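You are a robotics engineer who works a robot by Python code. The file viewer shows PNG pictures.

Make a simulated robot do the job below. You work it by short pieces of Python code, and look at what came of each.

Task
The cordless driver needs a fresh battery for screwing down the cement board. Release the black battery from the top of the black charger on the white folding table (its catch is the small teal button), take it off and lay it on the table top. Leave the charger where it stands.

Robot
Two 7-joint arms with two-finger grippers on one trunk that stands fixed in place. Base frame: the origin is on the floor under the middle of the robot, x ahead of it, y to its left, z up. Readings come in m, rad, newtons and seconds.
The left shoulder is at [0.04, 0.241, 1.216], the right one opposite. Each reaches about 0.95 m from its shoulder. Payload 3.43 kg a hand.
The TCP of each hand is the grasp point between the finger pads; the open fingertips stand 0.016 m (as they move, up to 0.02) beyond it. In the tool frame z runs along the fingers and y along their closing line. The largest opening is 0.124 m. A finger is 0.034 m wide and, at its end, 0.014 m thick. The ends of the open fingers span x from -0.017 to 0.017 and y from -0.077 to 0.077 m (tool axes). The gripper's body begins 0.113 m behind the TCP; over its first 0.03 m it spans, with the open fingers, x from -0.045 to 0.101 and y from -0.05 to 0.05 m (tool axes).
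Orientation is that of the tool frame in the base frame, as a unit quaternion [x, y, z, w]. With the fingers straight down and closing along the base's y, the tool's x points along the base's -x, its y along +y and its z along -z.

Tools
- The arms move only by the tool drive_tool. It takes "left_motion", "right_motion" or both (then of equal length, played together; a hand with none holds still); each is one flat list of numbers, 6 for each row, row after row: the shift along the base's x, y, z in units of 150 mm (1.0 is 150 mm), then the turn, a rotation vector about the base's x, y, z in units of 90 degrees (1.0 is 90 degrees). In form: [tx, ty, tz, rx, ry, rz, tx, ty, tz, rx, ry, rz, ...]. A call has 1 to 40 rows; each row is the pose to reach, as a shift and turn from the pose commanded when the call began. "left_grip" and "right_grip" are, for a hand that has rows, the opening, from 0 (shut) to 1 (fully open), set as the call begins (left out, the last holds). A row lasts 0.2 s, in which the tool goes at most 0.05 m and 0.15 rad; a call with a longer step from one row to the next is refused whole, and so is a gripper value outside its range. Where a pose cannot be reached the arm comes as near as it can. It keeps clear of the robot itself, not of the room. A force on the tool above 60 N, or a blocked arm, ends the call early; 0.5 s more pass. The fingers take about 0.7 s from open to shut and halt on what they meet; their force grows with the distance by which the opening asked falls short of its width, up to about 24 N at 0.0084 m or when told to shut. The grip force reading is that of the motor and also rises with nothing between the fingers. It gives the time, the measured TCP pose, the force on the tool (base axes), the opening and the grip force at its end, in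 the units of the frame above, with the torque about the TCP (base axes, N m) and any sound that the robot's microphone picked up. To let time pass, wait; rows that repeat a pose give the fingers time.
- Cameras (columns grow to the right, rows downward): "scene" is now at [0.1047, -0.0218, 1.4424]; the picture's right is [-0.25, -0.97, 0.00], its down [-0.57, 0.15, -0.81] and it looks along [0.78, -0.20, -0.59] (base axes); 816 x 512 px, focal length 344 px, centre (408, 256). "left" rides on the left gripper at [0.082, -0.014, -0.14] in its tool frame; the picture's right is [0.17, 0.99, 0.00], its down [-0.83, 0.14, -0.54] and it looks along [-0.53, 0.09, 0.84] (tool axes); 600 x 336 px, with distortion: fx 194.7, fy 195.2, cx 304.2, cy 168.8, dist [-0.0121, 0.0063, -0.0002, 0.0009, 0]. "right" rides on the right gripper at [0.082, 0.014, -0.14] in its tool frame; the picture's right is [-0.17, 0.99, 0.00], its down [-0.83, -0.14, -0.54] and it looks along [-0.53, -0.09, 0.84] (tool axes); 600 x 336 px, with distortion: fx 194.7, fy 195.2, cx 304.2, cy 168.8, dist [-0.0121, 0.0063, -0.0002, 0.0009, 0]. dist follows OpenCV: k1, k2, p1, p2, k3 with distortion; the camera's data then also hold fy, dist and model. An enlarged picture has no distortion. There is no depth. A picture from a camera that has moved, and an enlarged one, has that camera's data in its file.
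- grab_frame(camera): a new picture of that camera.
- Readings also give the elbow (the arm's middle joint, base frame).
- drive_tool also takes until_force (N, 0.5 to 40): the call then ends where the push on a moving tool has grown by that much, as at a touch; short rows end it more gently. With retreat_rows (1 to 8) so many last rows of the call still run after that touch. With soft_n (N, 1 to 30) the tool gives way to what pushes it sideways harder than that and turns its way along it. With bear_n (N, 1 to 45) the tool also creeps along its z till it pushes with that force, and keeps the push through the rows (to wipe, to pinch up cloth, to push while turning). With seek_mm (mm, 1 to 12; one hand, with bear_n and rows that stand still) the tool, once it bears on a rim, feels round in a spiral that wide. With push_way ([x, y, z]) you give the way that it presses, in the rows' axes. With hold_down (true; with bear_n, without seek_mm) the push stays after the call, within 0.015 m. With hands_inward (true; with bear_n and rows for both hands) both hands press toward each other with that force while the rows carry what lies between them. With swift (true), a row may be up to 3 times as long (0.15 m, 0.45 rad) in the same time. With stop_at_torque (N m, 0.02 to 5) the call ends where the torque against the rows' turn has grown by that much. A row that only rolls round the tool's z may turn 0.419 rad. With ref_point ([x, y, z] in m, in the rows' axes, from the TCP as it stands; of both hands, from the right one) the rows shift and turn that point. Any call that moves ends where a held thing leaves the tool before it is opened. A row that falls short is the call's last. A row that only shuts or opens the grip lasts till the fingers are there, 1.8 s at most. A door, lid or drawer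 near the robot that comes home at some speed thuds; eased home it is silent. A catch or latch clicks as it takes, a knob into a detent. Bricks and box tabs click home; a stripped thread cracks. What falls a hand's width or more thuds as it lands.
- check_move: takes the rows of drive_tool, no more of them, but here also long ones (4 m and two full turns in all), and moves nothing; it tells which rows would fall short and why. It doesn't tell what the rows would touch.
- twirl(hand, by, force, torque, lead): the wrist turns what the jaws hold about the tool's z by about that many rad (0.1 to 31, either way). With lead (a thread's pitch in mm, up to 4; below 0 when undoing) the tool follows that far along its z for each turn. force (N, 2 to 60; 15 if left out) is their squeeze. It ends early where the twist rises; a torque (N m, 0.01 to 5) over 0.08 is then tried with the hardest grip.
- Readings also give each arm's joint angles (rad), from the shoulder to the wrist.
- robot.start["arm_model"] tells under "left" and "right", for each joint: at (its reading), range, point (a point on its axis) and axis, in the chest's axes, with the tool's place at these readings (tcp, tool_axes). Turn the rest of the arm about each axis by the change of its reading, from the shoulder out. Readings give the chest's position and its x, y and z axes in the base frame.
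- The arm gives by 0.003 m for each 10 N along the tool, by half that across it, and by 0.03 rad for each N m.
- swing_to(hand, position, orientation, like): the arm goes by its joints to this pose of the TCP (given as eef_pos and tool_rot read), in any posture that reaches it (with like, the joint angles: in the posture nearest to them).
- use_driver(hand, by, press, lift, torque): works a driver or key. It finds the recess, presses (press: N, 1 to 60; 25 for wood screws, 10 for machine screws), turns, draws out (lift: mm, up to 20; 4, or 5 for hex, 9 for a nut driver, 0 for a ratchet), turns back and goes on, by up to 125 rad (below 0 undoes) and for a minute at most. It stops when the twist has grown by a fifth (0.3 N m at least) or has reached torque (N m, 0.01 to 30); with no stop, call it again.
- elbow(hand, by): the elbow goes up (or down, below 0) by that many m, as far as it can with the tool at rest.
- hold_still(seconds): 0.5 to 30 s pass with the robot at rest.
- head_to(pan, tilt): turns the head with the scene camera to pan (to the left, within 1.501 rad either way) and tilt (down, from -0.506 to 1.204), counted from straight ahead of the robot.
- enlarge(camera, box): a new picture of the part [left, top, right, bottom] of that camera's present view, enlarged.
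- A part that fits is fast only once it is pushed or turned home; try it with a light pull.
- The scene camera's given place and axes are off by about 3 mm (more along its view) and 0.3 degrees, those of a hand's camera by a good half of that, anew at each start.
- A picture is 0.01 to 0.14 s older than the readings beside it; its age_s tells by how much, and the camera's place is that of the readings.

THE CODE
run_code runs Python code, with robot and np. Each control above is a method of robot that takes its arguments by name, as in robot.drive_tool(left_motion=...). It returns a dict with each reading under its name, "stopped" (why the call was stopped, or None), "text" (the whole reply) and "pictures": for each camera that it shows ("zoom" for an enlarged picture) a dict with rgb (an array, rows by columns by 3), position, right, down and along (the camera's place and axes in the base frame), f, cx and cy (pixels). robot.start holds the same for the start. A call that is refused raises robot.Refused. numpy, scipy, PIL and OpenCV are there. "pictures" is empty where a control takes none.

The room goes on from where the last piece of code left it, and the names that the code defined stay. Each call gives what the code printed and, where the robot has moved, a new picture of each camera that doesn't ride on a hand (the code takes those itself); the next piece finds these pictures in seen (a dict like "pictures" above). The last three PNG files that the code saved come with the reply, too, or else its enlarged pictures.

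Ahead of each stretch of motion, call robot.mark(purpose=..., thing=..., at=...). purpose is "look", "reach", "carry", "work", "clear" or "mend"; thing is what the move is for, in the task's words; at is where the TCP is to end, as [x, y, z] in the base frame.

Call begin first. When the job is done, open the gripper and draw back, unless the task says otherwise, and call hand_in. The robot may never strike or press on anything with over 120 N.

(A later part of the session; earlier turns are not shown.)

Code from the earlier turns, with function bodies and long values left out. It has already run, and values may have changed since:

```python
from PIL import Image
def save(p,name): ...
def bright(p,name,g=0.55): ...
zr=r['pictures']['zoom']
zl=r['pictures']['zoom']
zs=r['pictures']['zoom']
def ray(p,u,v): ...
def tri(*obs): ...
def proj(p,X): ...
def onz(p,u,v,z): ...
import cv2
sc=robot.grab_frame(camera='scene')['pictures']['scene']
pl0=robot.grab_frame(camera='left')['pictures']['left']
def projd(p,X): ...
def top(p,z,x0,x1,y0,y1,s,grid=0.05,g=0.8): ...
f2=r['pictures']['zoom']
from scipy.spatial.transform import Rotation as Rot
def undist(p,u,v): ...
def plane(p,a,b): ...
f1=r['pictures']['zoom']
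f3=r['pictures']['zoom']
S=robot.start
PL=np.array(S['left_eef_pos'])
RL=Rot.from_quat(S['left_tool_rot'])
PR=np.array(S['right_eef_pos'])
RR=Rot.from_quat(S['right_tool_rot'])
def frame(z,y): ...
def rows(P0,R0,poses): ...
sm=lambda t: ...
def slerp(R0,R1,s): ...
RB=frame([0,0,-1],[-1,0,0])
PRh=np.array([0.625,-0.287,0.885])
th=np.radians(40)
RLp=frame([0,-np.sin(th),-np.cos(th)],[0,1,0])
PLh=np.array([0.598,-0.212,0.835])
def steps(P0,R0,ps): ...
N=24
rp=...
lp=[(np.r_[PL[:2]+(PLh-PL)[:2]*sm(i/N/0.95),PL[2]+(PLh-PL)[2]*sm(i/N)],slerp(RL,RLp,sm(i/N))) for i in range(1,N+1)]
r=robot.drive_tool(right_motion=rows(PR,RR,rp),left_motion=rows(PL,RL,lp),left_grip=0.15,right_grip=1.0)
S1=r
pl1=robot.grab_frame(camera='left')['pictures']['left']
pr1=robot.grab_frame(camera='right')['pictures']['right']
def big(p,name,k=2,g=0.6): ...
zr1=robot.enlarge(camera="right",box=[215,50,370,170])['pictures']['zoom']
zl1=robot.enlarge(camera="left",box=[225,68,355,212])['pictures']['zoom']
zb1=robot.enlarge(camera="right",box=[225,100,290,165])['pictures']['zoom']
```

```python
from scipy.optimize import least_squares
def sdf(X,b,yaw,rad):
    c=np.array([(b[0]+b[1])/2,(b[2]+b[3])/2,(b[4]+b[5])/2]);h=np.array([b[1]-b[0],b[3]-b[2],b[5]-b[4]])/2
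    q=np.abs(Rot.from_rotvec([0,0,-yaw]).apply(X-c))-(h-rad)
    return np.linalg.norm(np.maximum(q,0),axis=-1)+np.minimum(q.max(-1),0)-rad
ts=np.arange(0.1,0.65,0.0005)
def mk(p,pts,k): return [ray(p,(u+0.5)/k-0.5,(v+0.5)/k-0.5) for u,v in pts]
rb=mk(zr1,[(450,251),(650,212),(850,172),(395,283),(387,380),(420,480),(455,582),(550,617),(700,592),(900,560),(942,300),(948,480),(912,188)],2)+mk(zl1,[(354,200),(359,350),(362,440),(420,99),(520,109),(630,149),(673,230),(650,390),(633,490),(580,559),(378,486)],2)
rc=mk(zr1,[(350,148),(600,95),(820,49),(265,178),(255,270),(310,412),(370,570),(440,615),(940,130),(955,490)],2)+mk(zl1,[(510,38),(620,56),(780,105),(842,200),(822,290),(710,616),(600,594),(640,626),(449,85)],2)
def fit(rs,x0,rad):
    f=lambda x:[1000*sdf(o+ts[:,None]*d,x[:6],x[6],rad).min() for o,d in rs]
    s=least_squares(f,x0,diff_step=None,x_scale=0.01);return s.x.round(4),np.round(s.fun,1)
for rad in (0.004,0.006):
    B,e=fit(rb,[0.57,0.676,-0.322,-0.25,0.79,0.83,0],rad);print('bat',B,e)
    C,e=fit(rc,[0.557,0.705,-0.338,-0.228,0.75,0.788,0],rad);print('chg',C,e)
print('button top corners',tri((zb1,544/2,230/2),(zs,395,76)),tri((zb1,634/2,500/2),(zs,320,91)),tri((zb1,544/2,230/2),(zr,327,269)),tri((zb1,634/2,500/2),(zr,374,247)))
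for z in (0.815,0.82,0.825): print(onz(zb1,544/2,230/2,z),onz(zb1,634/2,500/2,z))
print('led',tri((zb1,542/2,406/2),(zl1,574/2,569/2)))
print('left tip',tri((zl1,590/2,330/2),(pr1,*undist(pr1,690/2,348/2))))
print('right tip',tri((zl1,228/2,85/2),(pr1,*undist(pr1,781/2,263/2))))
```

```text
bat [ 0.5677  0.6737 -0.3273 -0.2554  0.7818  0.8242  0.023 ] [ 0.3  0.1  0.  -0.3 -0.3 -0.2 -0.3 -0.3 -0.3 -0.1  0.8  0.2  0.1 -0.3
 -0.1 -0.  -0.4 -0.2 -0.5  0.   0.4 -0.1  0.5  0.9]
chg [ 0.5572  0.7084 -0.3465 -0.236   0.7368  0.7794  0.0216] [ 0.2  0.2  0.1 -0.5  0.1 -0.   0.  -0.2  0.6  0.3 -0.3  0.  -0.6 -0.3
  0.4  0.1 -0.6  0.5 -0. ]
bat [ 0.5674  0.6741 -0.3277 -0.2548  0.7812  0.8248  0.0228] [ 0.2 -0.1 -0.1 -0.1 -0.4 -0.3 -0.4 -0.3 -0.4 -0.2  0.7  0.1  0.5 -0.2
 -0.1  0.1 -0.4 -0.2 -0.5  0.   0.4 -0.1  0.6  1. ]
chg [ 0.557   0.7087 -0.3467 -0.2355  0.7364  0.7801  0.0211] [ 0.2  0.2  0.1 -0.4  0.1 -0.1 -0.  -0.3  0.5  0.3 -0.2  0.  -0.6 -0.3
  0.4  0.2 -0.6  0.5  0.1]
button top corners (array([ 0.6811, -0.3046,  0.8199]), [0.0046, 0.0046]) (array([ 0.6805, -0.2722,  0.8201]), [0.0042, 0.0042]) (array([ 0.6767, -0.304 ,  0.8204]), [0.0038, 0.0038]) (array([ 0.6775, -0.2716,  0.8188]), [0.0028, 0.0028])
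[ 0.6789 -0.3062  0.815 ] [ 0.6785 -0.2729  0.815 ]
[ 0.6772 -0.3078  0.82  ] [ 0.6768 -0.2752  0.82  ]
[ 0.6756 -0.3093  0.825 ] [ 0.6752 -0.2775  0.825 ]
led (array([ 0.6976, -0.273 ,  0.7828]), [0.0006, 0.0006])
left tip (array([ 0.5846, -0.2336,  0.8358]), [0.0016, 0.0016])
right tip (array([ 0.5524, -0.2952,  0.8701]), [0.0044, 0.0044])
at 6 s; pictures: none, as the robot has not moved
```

```python
from scipy.ndimage import gaussian_filter,map_coordinates
def snap(p,pts,k):
    g=gaussian_filter((np.asarray(p['rgb']).mean(-1)/255.)**0.55,1.0);gy,gx=np.gradient(g)
    J=[gaussian_filter(a,2.5) for a in (gx*gx,gx*gy,gy*gy)];out=[]
    for u,v in pts:
        u=(u+0.5)/k-0.5;v=(v+0.5)/k-0.5;i,j=int(round(v)),int(round(u))
        w,V=np.linalg.eigh([[J[0][i,j],J[1][i,j]],[J[1][i,j],J[2][i,j]]]);n=V[:,1]
        s=np.arange(-3,3.01,0.1);co=[v+s*n[1],u+s*n[0]]
        m=np.abs(map_coordinates(gx,co,order=3)*n[0]+map_coordinates(gy,co,order=3)*n[1]);t=s[m.argmax()]
        out.append((u+t*n[0],v+t*n[1]))
    return out
obs=[('R',zr1,0,snap(zr1,[(450,251),(650,212),(850,172),(395,283),(387,380),(420,480),(455,582),(550,617),(700,592),(900,560),(942,300),(948,480),(912,188)],2)),
('L',zl1,0,snap(zl1,[(354,200),(359,350),(362,440),(420,99),(520,109),(630,149),(673,230),(650,390),(633,490),(600,547),(378,486)],2)),
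('R',zr1,1,snap(zr1,[(265,178),(255,270),(310,412),(370,570),(440,615),(940,130),(955,490),(350,148),(600,95),(820,49)],2)),
('L',zl1,1,snap(zl1,[(510,38),(620,56),(780,105),(842,200),(822,290),(710,616),(600,594),(640,626),(449,85)],2)),
('S',zs,0,snap(zs,[(303,96),(420,72),(277,140),(400,362),(520,333),(551,295),(465,112)],1)),
('S',zs,1,snap(zs,[(240,119),(203,165),(225,255),(295,415),(370,466),(550,421),(592,380),(575,297)],1)),
('R',zr,0,snap(zr,[(386,135),(402,205),(390,239),(315,274),(280,116),(355,90),(283,267)],1)),
('R',zr,1,snap(zr,[(340,48),(364,75),(210,106),(290,58),(275,288),(242,284)],1)),
('L',zl,0,snap(zl,[(165,171),(175,215),(225,272),(235,135)],1)),
('L',zl,1,snap(zl,[(178,119),(240,92),(167,149),(385,266),(418,243),(405,190)],1))]
def adj(p,e):
    M=np.stack([p['right'],p['down'],p['along']],1);M2=M@Rot.from_rotvec(e[3:]).as_matrix()
    q=dict(p);q['position']=p['position']+M@e[:3];q['right'],q['down'],q['along']=M2.T;return q
sig={'S':np.r_[.003,.003,.005,[np.radians(.3)]*3],'L':np.r_[.0018,.0018,.003,[np.radians(.2)]*3],'R':np.r_[.0018,.0018,.003,[np.radians(.2)]*3]}
ts=np.arange(0.1,1.0,0.0005)
def unpack(x): return {k:x[14+6*i:20+6*i]*sig[k] for i,k in enumerate('SLR')}
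def res(x):
    E=unpack(x);o_=[]
    for k,p,w,pts in obs:
        q=adj(p,E[k])
        for u,v in pts:
            o,d=ray(q,u,v);o_.append(sdf(o+ts[:,None]*d,x[6*w:6*w+6],x[12],x[13]).min()/0.0005)
    return np.r_[o_,x[14:],(x[13]-0.005)/0.002]
s=least_squares(res,np.r_[B[:6],C[:6],0.02,0.005,np.zeros(18)],x_scale=np.r_[[0.003]*14,[1]*18],loss='soft_l1',f_scale=2)
print(s.x[:6].round(4),s.x[6:12].round(4),s.x[12:14].round(4));print(s.x[14:].reshape(3,6).round(2));print(s.fun.round(1))
print(np.sqrt(np.diag(np.linalg.inv(s.jac.T@s.jac)))[:14].round(4))
E=unpack(s.x);B=s.x[:6];C=s.x[6:12];yaw=s.x[12]
for nm,p,k,St,pp in [('right',pr1,'R',S1,[(386,584),(842,547)]),('left',pl1,'L',S1,[(394,541),(845,580)])]:
    P=np.array(St[nm+'_eef_pos']);R=Rot.from_quat(St[nm+'_tool_rot'])
    for q in (p,adj(p,E[k])):
        out=[]
        for u,v in pp:
            o,d=ray(q,*undist(p,(u+.5)/2-.5,(v+.5)/2-.5));o=R.inv().apply(o-P);d=R.inv().apply(d);out.append((o+d*(0.018-o[0])/d[0]).round(4))
        print(nm,'pivots',out)
```

```text
[ 0.5687  0.6745 -0.3252 -0.2533  0.7841  0.8264] [ 0.5591  0.7081 -0.3438 -0.2348  0.7393  0.7834] [0.0212 0.0067]
[[ 0.19  0.23 -1.04 -0.78  0.75  0.56]
 [-0.21 -0.11  0.99 -1.2  -0.46 -0.49]
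 [-0.72  0.98  1.25 -0.5   0.34 -0.29]]
[ 0.1 -0.5  0.   0.6 -0.1 -1.7 -0.  -0.2 -0.3 -0.3  0.8  0.8 -0.4 -0.1
  0.2  0.3 -0.3 -0.4 -0.3  0.6  0.3  0.1 -0.2  4.3 -1.   0.2  0.4  0.3
  0.4 -0.8 -0.6  1.9 -0.1 -0.1  0.4  0.6  0.3 -0.9  1.  -0.2 -0.3 -0.3
 -0.2  0.2 -0.3 -0.1 -0.2  0.   1.2 -5.2  0.5 -0.1 -0.3  0.1  0.3 -0.8
  0.1  0.3  0.4 -0.1 -0.  -0.3 -0.7  0.1  1.5 -0.5  1.2 -1.4  4.5 -0.2
 -0.3 -0.5 -0.1 -0.   0.2  0.2 -0.2 -0.6 -0.2 -0.3 -0.3  0.2  0.2 -1.
 -0.8  0.7  0.6 -0.2 -0.1  1.  -1.2 -0.5 -0.5 -0.7  1.   1.3 -0.5  0.3
 -0.3  0.9]
[0.0006 0.001  0.0006 0.0007 0.0015 0.0014 0.0006 0.001  0.0006 0.0007
 0.0017 0.0015 0.003  0.0013]
right pivots [array([ 0.018 , -0.0353, -0.1063]), array([ 0.018 ,  0.041 , -0.1068])]
right pivots [array([ 0.018 , -0.0345, -0.106 ]), array([ 0.018 ,  0.0379, -0.1064])]
left pivots [array([ 0.018 , -0.0373, -0.1062]), array([ 0.018 ,  0.0385, -0.1059])]
left pivots [array([ 0.018 , -0.0369, -0.1048]), array([ 0.018 ,  0.0371, -0.1044])]
at 6 s; pictures: none, as the robot has not moved
```

```python
def pose(St,h): return np.array(St[h+'_eef_pos']),Rot.from_quat(St[h+'_tool_rot'])
h2=lambda p,u,v:undist(p,(u+.5)/2-.5,(v+.5)/2-.5)
piv=[('R',pr1,pose(S1,'right'),(1,-1),h2(pr1,386,584)),('R',pr1,pose(S1,'right'),(1,1),h2(pr1,842,547)),
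('L',pl1,pose(S1,'left'),(1,-1),h2(pl1,394,541)),('L',pl1,pose(S1,'left'),(1,1),h2(pl1,845,580)),
('L',pl1,pose(S1,'right'),(-1,-1),h2(pl1,90,573)),('S',f1,pose(S,'left'),(1,-1),(247,108)),('S',f2,pose(S,'right'),(1,1),(298,241))]
def res2(x):
    E=unpack(x);o_=[]
    for k,p,(P,R),(sx,sy),uv in piv:
        o,d=ray(adj(p,E[k]),*uv);X=P+R.apply(x[32:35]*[sx,sy,1]);o_+=list(np.cross(X-o,d)/0.0005)
    return np.r_[res(x[:32]),o_]
s2=least_squares(res2,np.r_[s.x,0.018,0.037,-0.106],x_scale=np.r_[[0.003]*14,[1]*18,[0.003]*3],loss='soft_l1',f_scale=2)
print(s2.x[:6].round(4),s2.x[6:12].round(4),s2.x[12:14].round(4));print(s2.x[14:32].reshape(3,6).round(2),s2.x[32:].round(4));print(s2.fun[-21:].round(1),s.cost,s2.cost)
E=unpack(s2.x);B=s2.x[:6];C=s2.x[6:12];yaw=s2.x[12]
A=lambda p,k:adj(p,E[k])
print('button',tri((A(zb1,'R'),544/2,230/2),(A(zs,'S'),395,76),(A(zr,'R'),327,269)),tri((A(zb1,'R'),634/2,500/2),(A(zs,'S'),320,91),(A(zr,'R'),374,247)))
print('led',tri((A(zb1,'R'),542/2,406/2),(A(zl1,'L'),574/2,569/2)))
P,R=pose(S1,'right');x,e=tri((A(zl1,'L'),232/2,83/2),(A(pr1,'R'),*h2(pr1,782,266)));print('right ball',R.inv().apply(x-P),e)
for nm,a,b in [('pad up',(359,347),(333,153)),('pad low',(392,418),(340,84)),('ball',(420,430),(303,85))]:
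    x,e=tri((A(f1,'S'),*a),(A(f3,'L'),*b));print(nm,RL.inv().apply(x-PL).round(4),e)
zs1=robot.enlarge(camera="scene",box=[400,290,500,375])['pictures']['zoom'];bright(zs1,'s.png')
```

```text
[ 0.5695  0.6753 -0.3247 -0.2528  0.7845  0.8269] [ 0.5598  0.7086 -0.3432 -0.2343  0.7398  0.784 ] [0.0216 0.0067]
[[-0.13  0.41 -0.81 -0.54  0.88  0.72]
 [-0.48  0.99  0.83 -0.27  0.09 -0.75]
 [-1.55  1.4   1.22 -0.5   1.42 -0.29]] [ 0.0152  0.0376 -0.1053]
[-0.3  0.1 -0.1  0.6  0.3  0.   0.1  0.1 -0.  -0.1  1.2  0.2  0.2 -0.1
 -0.8 -0.1  0.2 -0.1 -0.5 -0.3 -0.1] 35.02585081256407 39.82545634126128
button (array([ 0.6786, -0.3037,  0.8206]), [0.0006, 0.0006, 0.0008]) (array([ 0.6785, -0.2722,  0.8205]), [0.0002, 0.0005, 0.0005])
led (array([ 0.6977, -0.2708,  0.7857]), [0.0, 0.0])
right ball [0.00516198 0.06969508 0.01397639] [0.0037, 0.0037]
pad up [ 0.0127 -0.0558 -0.0227] [0.0001, 0.0001]
pad low [ 0.0134 -0.0626  0.0024] [0.0001, 0.0001]
ball [ 0.0119 -0.0698  0.0055] [0.0014, 0.0014]
at 6 s; pictures: s.png
```

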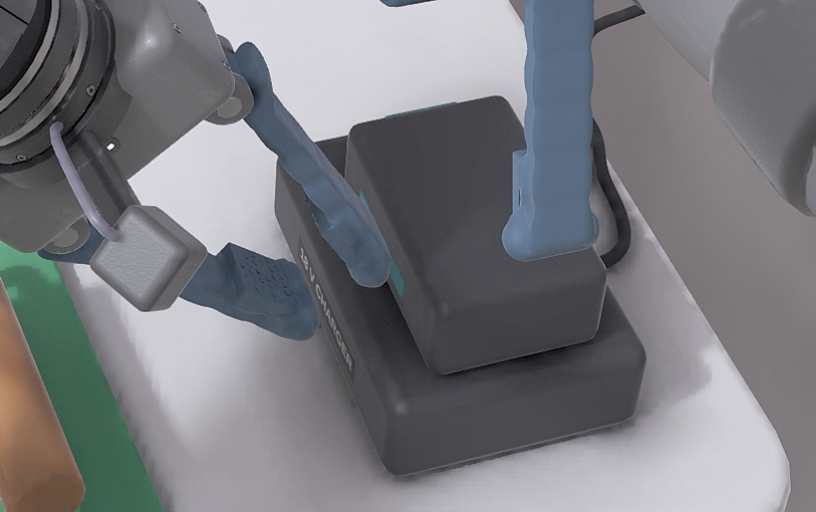

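```python
PL1,RL1=pose(S1,'left');PR1,RR1=pose(S1,'right')
Rz=Rot.from_rotvec([0,0,yaw])
PRg=np.array([0.6238,-0.2885,0.8075]);RRg=Rz*RB
PLg=np.array([0.600,-0.2262,0.7955]);RLg=Rz*RLp
N=10
rp=[(np.r_[PR1[:2]+(PRg-PR1)[:2]*sm(2*i/N),PR1[2]+(PRg-PR1)[2]*sm(i/N)],slerp(RR1,RRg,sm(2*i/N))) for i in range(1,N+1)]
lp=[(PL1+(PLg-PL1)*sm(i/N),slerp(RL1,RLg,sm(i/N))) for i in range(1,N+1)]
robot.mark(purpose="reach",thing="black battery and its teal button; the charger's ledge",at=[float(v) for v in PRg])
r=robot.drive_tool(right_motion=rows(PR1,RR1,rp),left_motion=rows(PL1,RL1,lp),until_force=6)
print(r['text']);S2=r
def look():
    global pl,pr,zs1
    pl=robot.grab_frame(camera='left')['pictures']['left'];pr=robot.grab_frame(camera='right')['pictures']['right']
    big(pl,'l.png');big(pr,'r.png')
    zs1=robot.enlarge(camera="scene",box=[400,290,500,375])['pictures']['zoom'];bright(zs1,'s.png')
look()
```

```text
time_s: 9.9
left_eef_pos: [0.5986, -0.2275, 0.7947]
left_tool_rot: [-0.008, 0.939, -0.345, 0.002]
left_ft_force: [-1.3, 0.4, 0.6]
left_torque: [-0.03, 0.02, -0.01]
left_grip_width: 0.019
left_grip_force: 0.0
left_joint angles: [1.021, -0.178, -1.138, 0.688, 1.719, -1.157, 0.915]
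left_elbow: [0.3508, 0.1498, 1.0424]
right_eef_pos: [0.6252, -0.2866, 0.8073]
right_tool_rot: [0.714, -0.7, 0.004, 0.001]
right_ft_force: [0.5, -0.7, -0.7]
right_torque: [-0.01, -0.01, 0.0]
right_grip_width: 0.1241
right_grip_force: 0.1
right_joint angles: [1.745, -0.304, 2.477, 1.227, 0.737, 1.012, 0.648]
right_elbow: [0.3947, -0.1509, 1.2553]
left joints allow a turn about the tool's z of: [3.84, -2.094]
right joints allow a turn about the tool's z of: [2.443, -3.665]
chest position: [0.0005, 0.0002, 1.2156]
chest axes: [[1.0, 0.0001, 0.0], [-0.0001, 1.0, 0.0], [0.0, 0.0, 1.0]]
head pan, tilt: [-0.251, 0.63]
at 10 s; pictures: scene, l.png, r.png, s.png
```

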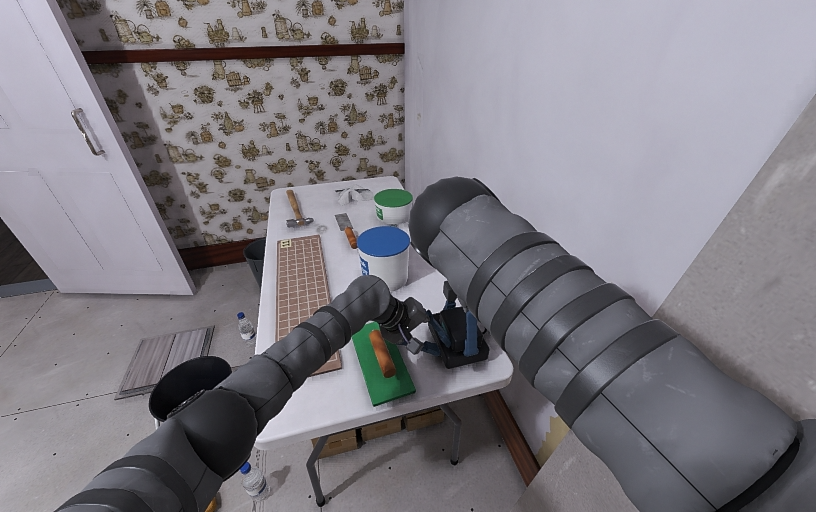

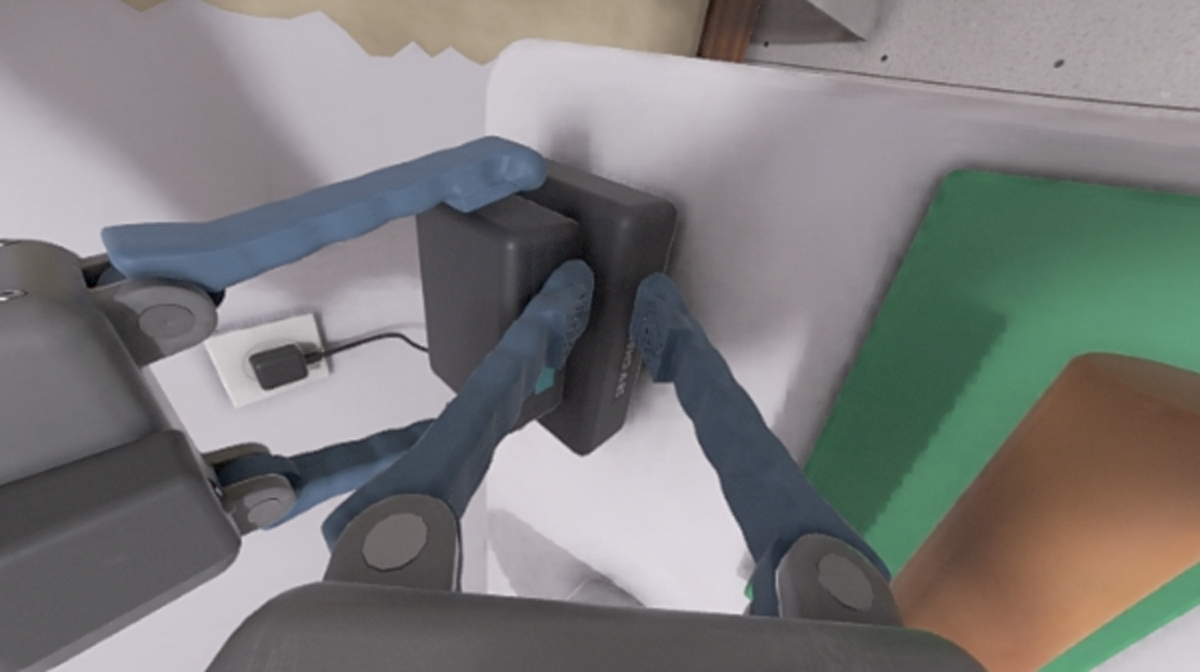

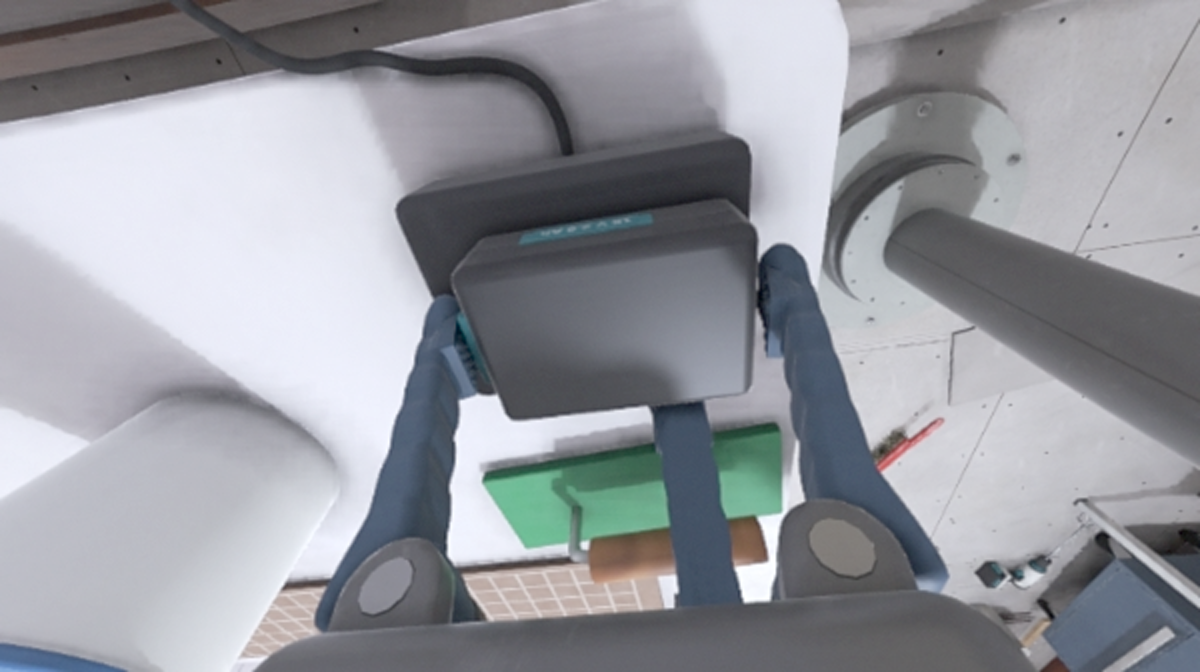

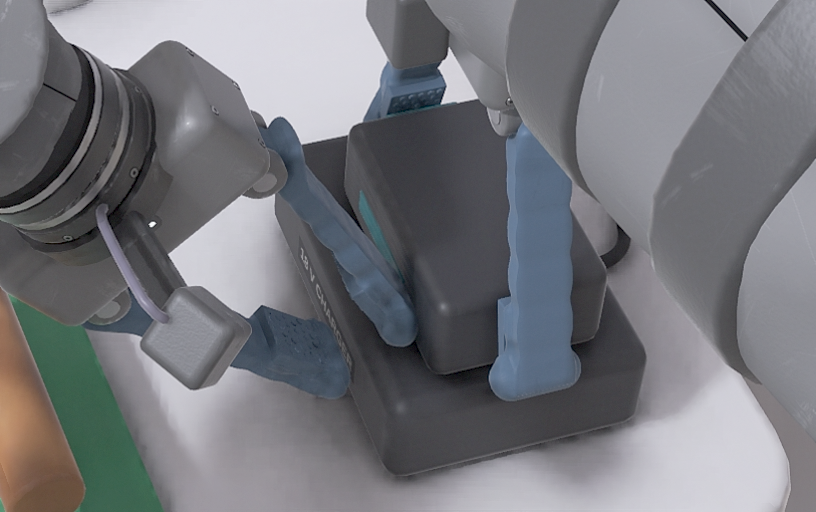

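```python
robot.mark(purpose="work",thing="black charger (hold it down)",at=[0.599,-0.2263,0.791])
r=robot.drive_tool(left_motion=[0,0.0012/0.15,-0.002/0.15,0,0,0]*4,bear_n=25,push_way=[0,0,-1],hold_down=True)
print(r['text']);S3=r
look()
```

```text
time_s: 11.0
left_eef_pos: [0.6003, -0.2253, 0.789]
left_tool_rot: [-0.01, 0.935, -0.354, 0.002]
left_ft_force: [-3.5, 7.7, 22.2]
left_mean force: [-3.22, 5.34, 16.04]
left_still pressing with: 25
left_torque: [-0.44, 0.02, -0.16]
left_grip_width: 0.0198
left_grip_force: 3.3
left_joint angles: [1.009, -0.185, -1.121, 0.658, 1.724, -1.141, 0.869]
left_elbow: [0.3478, 0.1453, 1.0384]
right_eef_pos: [0.6241, -0.2868, 0.8075]
right_tool_rot: [0.715, -0.699, 0.004, 0.001]
right_ft_force: [-0.7, 0.9, 0.2]
right_mean force: [0.26, -0.2, -0.15]
right_torque: [-0.01, 0.04, 0.01]
right_grip_width: 0.1241
right_grip_force: 0.1
right_joint angles: [1.747, -0.304, 2.477, 1.227, 0.737, 1.012, 0.648]
right_elbow: [0.3947, -0.1509, 1.2553]
left joints allow a turn about the tool's z of: [3.84, -2.094]
chest position: [-0.0011, -0.0003, 1.2149]
chest axes: [[1.0, 0.0001, 0.0009], [-0.0001, 1.0, -0.0006], [-0.0009, 0.0006, 1.0]]
head pan, tilt: [-0.251, 0.63]
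at 11 s; pictures: scene, l.png, r.png, s.png
```

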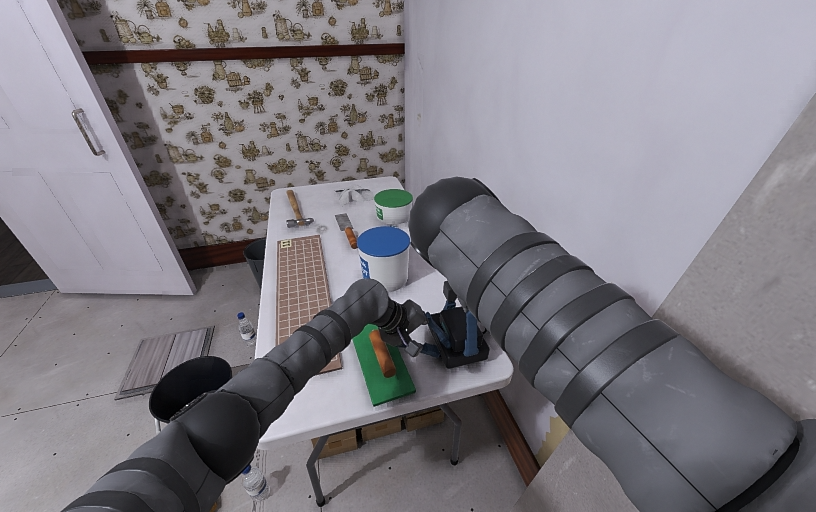

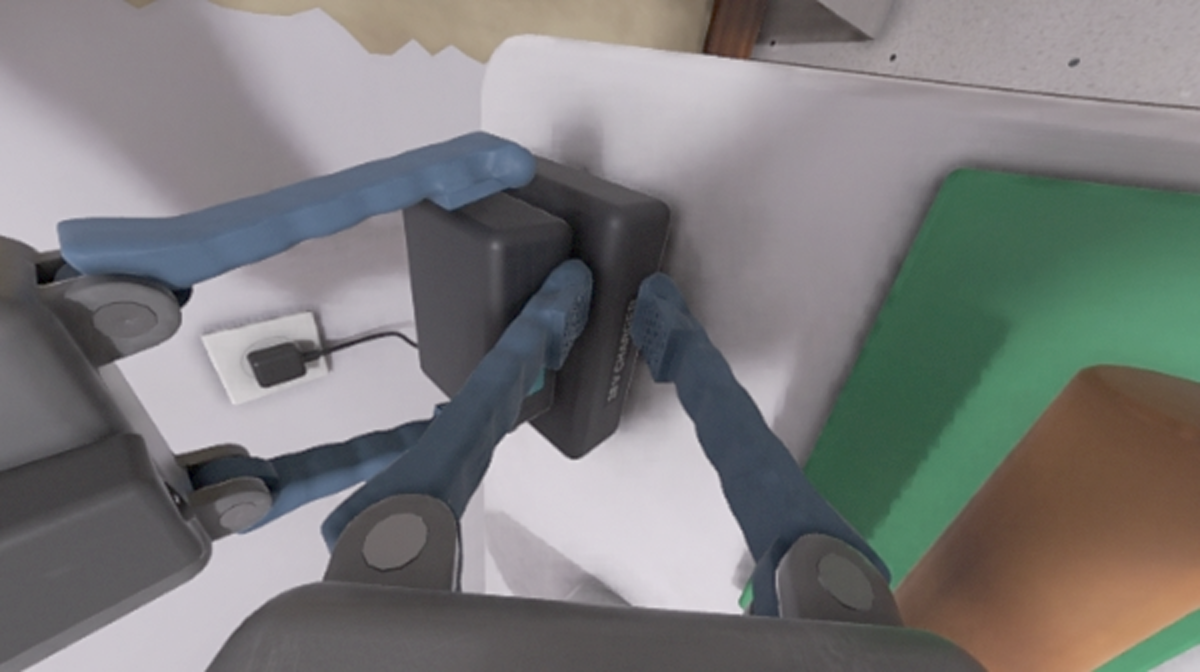

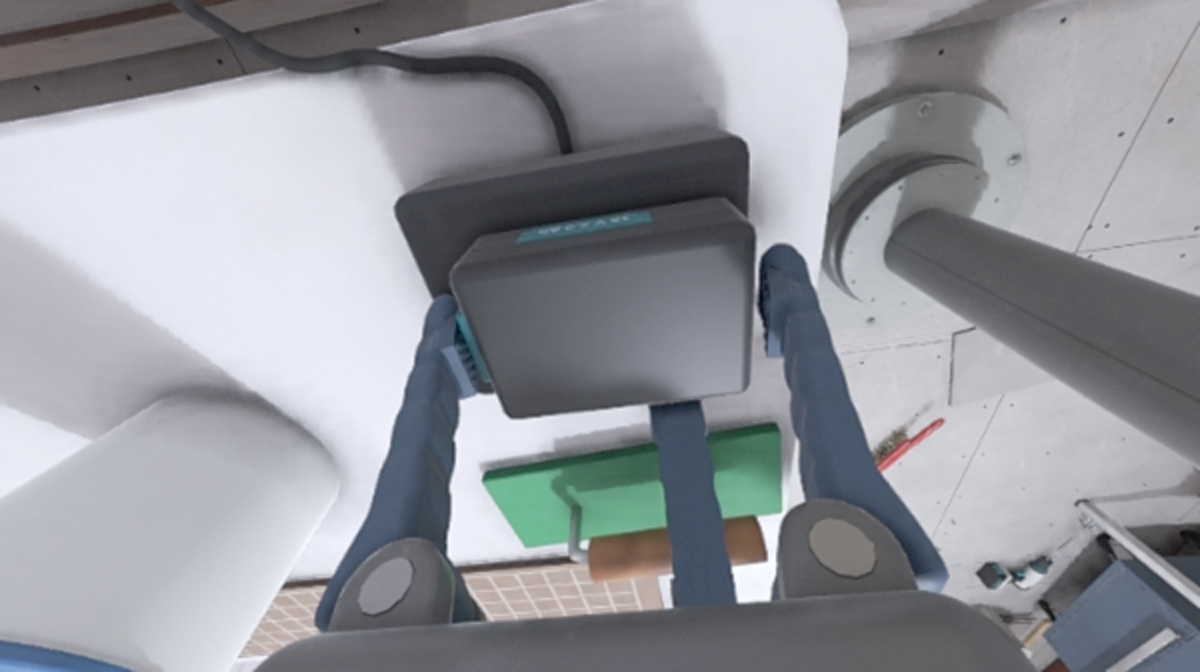

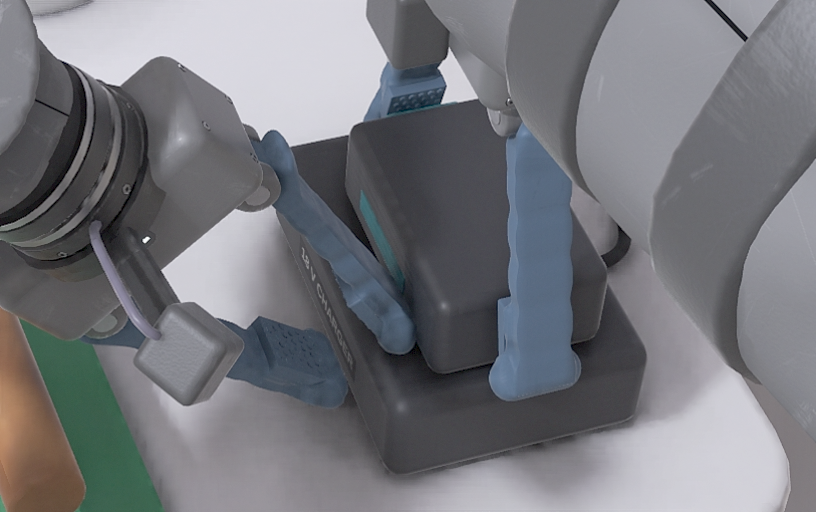

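```python
robot.mark(purpose="work",thing="teal button of the black battery",at=[0.623,-0.288,0.8075])
r=robot.drive_tool(right_motion=[-0.001/0.15,-0.001/0.15,0,0,0,0]*3,right_grip=0.0)
print(r['text']);S4=r
look()
zb=robot.enlarge(camera="right",box=[200,125,290,215])['pictures']['zoom'];big(zb,'l.png',2,0.55)
```

```text
time_s: 12.2
left_eef_pos: [0.6005, -0.2256, 0.7888]
left_tool_rot: [-0.009, 0.935, -0.355, 0.003]
left_ft_force: [-4.0, 6.8, 25.0]
left_mean force: [-3.65, 6.46, 24.08]
left_still pressing with: 25
left_torque: [-0.47, -0.04, -0.16]
left_grip_width: 0.0205
left_grip_force: 3.5
left_joint angles: [1.007, -0.187, -1.119, 0.656, 1.726, -1.138, 0.864]
left_elbow: [0.3478, 0.1453, 1.0384]
right_eef_pos: [0.6242, -0.2888, 0.8086]
right_tool_rot: [0.714, -0.7, 0.006, 0.0]
right_ft_force: [1.5, 3.0, 2.5]
right_mean force: [1.39, 1.93, 2.34]
right_torque: [-0.2, 0.24, -0.05]
right_grip_width: 0.1152
right_grip_force: 23.7
right_joint angles: [1.749, -0.304, 2.477, 1.232, 0.742, 1.007, 0.642]
right_elbow: [0.3939, -0.1495, 1.2561]
right joints allow a turn about the tool's z of: [2.443, -3.665]
chest position: [-0.0011, -0.0002, 1.2149]
chest axes: [[1.0, 0.0001, 0.001], [-0.0001, 1.0, -0.0007], [-0.001, 0.0007, 1.0]]
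head pan, tilt: [-0.251, 0.63]
heard: click
at 12 s; pictures: scene, r.png, s.png, l.png
```

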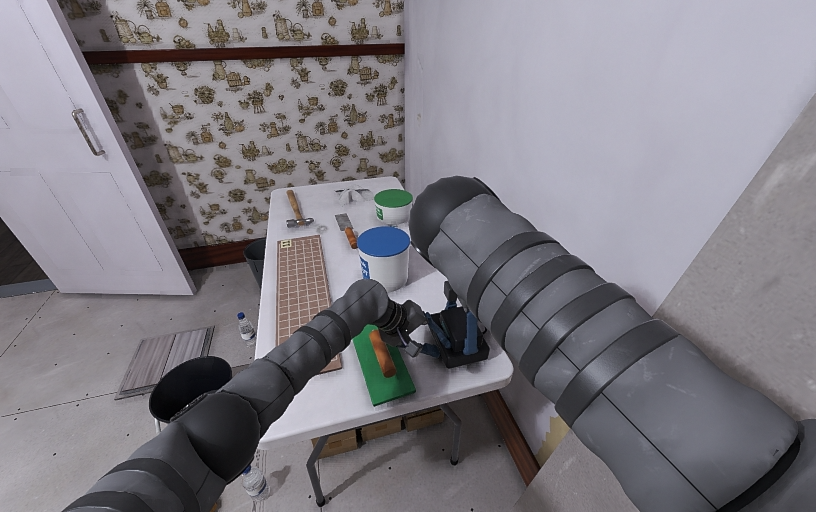

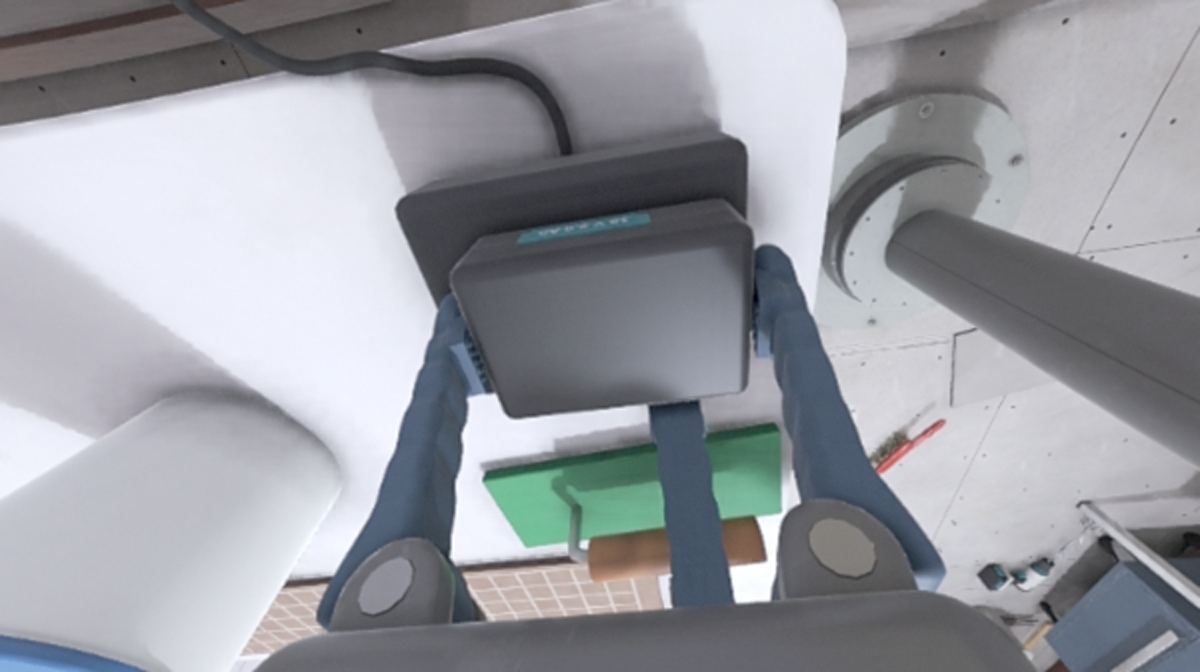

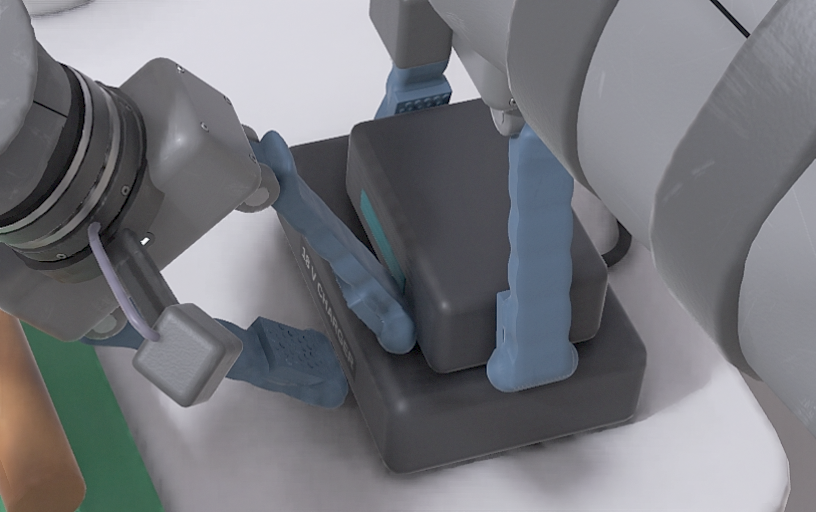

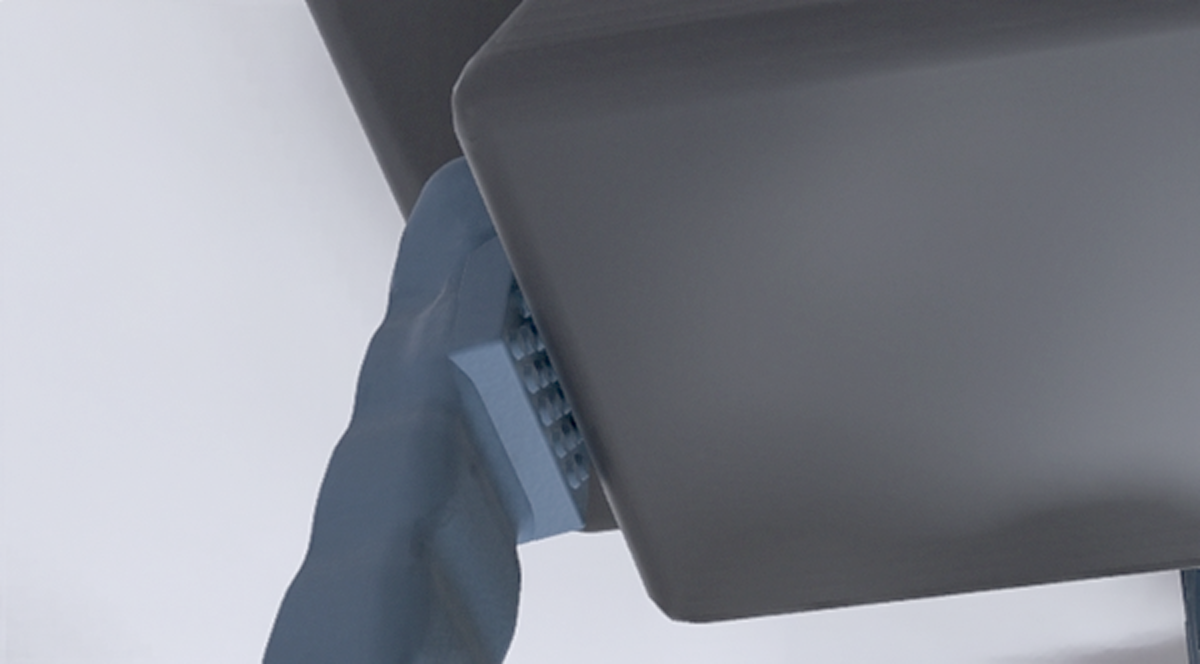

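```python
ax=Rz.apply([1,0,0]);P4,R4=pose(S4,'right')
robot.mark(purpose="work",thing="black battery (slide it off the charger)",at=[float(v) for v in P4+0.04*ax])
N=14
r=robot.drive_tool(right_motion=rows(P4,R4,[(P4+ax*d,R4) for d in np.r_[np.arange(1,7)*0.002,0.012+np.arange(1,8)*0.004]]),until_force=14)
print(r['text']);S5=r
look()
```

```text
time_s: 14.0
left_eef_pos: [0.6019, -0.2274, 0.7882]
left_tool_rot: [-0.014, 0.934, -0.357, 0.006]
left_ft_force: [4.0, 1.2, 23.8]
left_still pressing with: 25
left_torque: [-0.49, -0.02, 0.06]
left_grip_width: 0.0215
left_grip_force: 5.6
left_joint angles: [1.009, -0.192, -1.115, 0.646, 1.723, -1.126, 0.86]
left_elbow: [0.3475, 0.1428, 1.0387]
right_eef_pos: [0.6252, -0.2908, 0.8079]
right_tool_rot: [0.717, -0.697, 0.006, 0.0]
right_ft_force: [-0.9, 0.3, -0.1]
right_torque: [0.04, -0.16, -0.03]
right_grip_width: 0.1152
right_grip_force: 23.3
right_joint angles: [1.742, -0.298, 2.47, 1.216, 0.737, 1.016, 0.641]
right_elbow: [0.3936, -0.149, 1.2522]
right joints allow a turn about the tool's z of: [2.443, -3.665]
chest position: [-0.0007, -0.0005, 1.2149]
chest axes: [[1.0, 0.0002, 0.0007], [-0.0002, 1.0, -0.0004], [-0.0007, 0.0004, 1.0]]
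head pan, tilt: [-0.251, 0.63]
heard: pop
stopped in row 6 (right hand): the force on the tool changed by as much as was asked; the commanded pose now lies on the row's line, as far along as the tool got
at 14 s; pictures: scene, l.png, r.png, s.png
```

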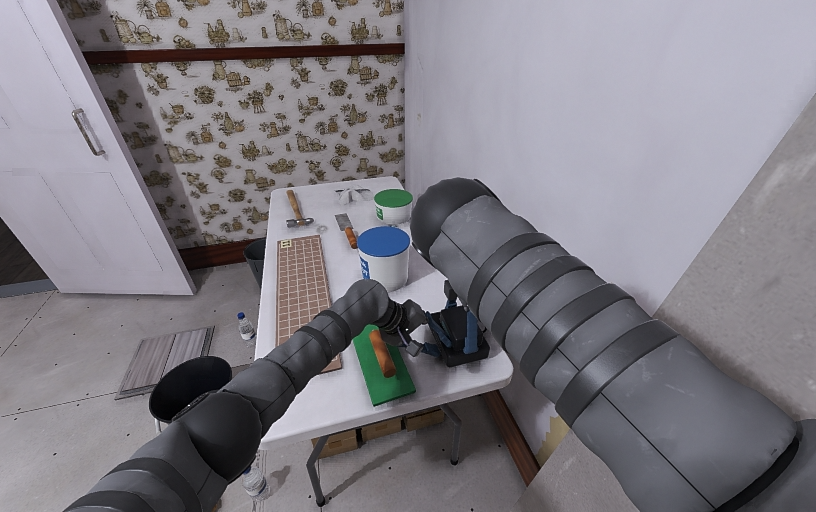

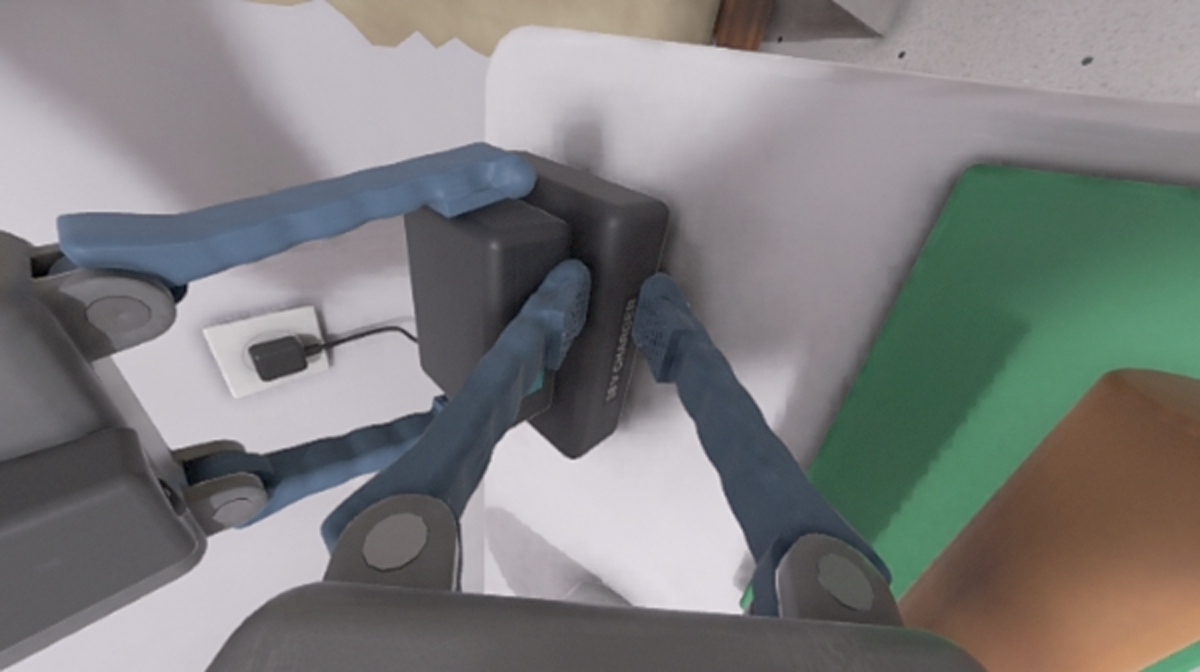

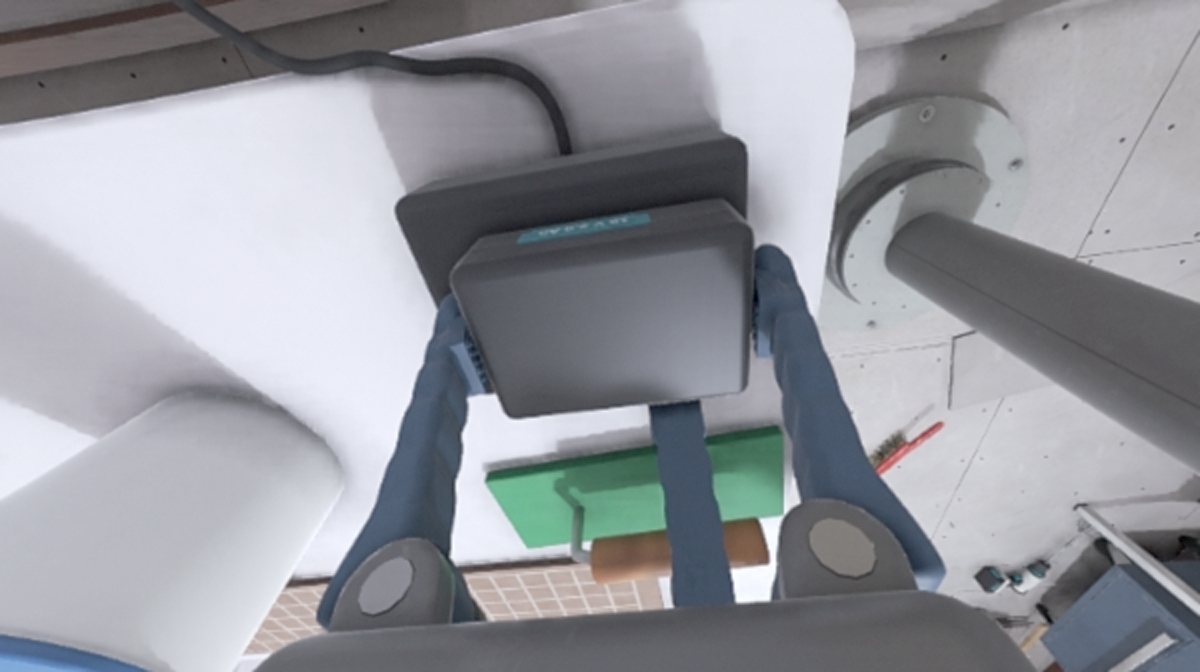

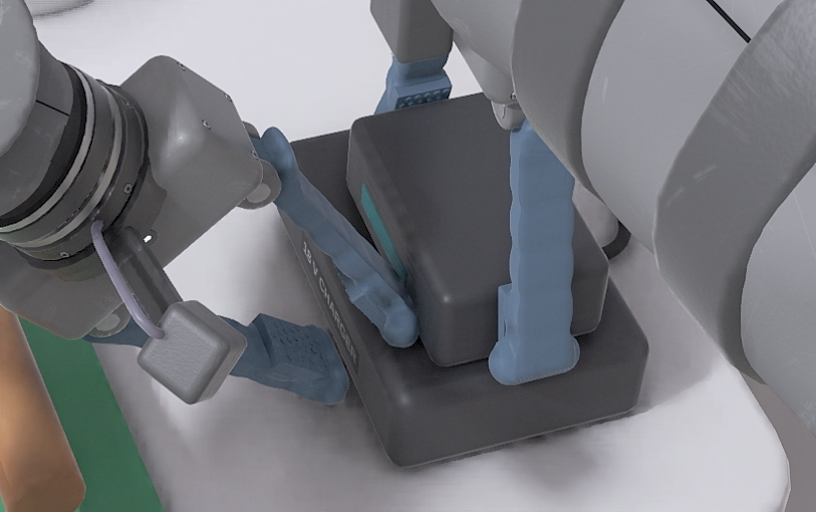

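```python
zb2=robot.enlarge(camera="right",box=[200,125,290,215])['pictures']['zoom']
print(np.round(snap(zb,[(330,50),(380,160),(600,530),(490,200),(900,600)],2),2));print(np.round(snap(zb2,[(330,50),(380,160),(600,530),(490,200),(900,600)],2),2))
za=robot.enlarge(camera="left",box=[225,75,335,150])['pictures']['zoom'];big(za,'l.png',2,0.45)
za2=robot.enlarge(camera="right",box=[190,60,385,150])['pictures']['zoom'];big(za2,'r.png',2,0.45)
za3=robot.enlarge(camera="scene",box=[440,330,495,372])['pictures']['zoom'];bright(za3,'s.png',0.4)
```

```text
[[163.84  25.17]
 [188.66  80.25]
 [299.81 265.25]
 [244.2   99.98]
 [449.77 299.95]]
[[163.21  25.47]
 [188.12  80.52]
 [299.91 266.04]
 [244.29  99.94]
 [449.77 299.95]]
at 14 s; pictures: l.png, r.png, s.png
```

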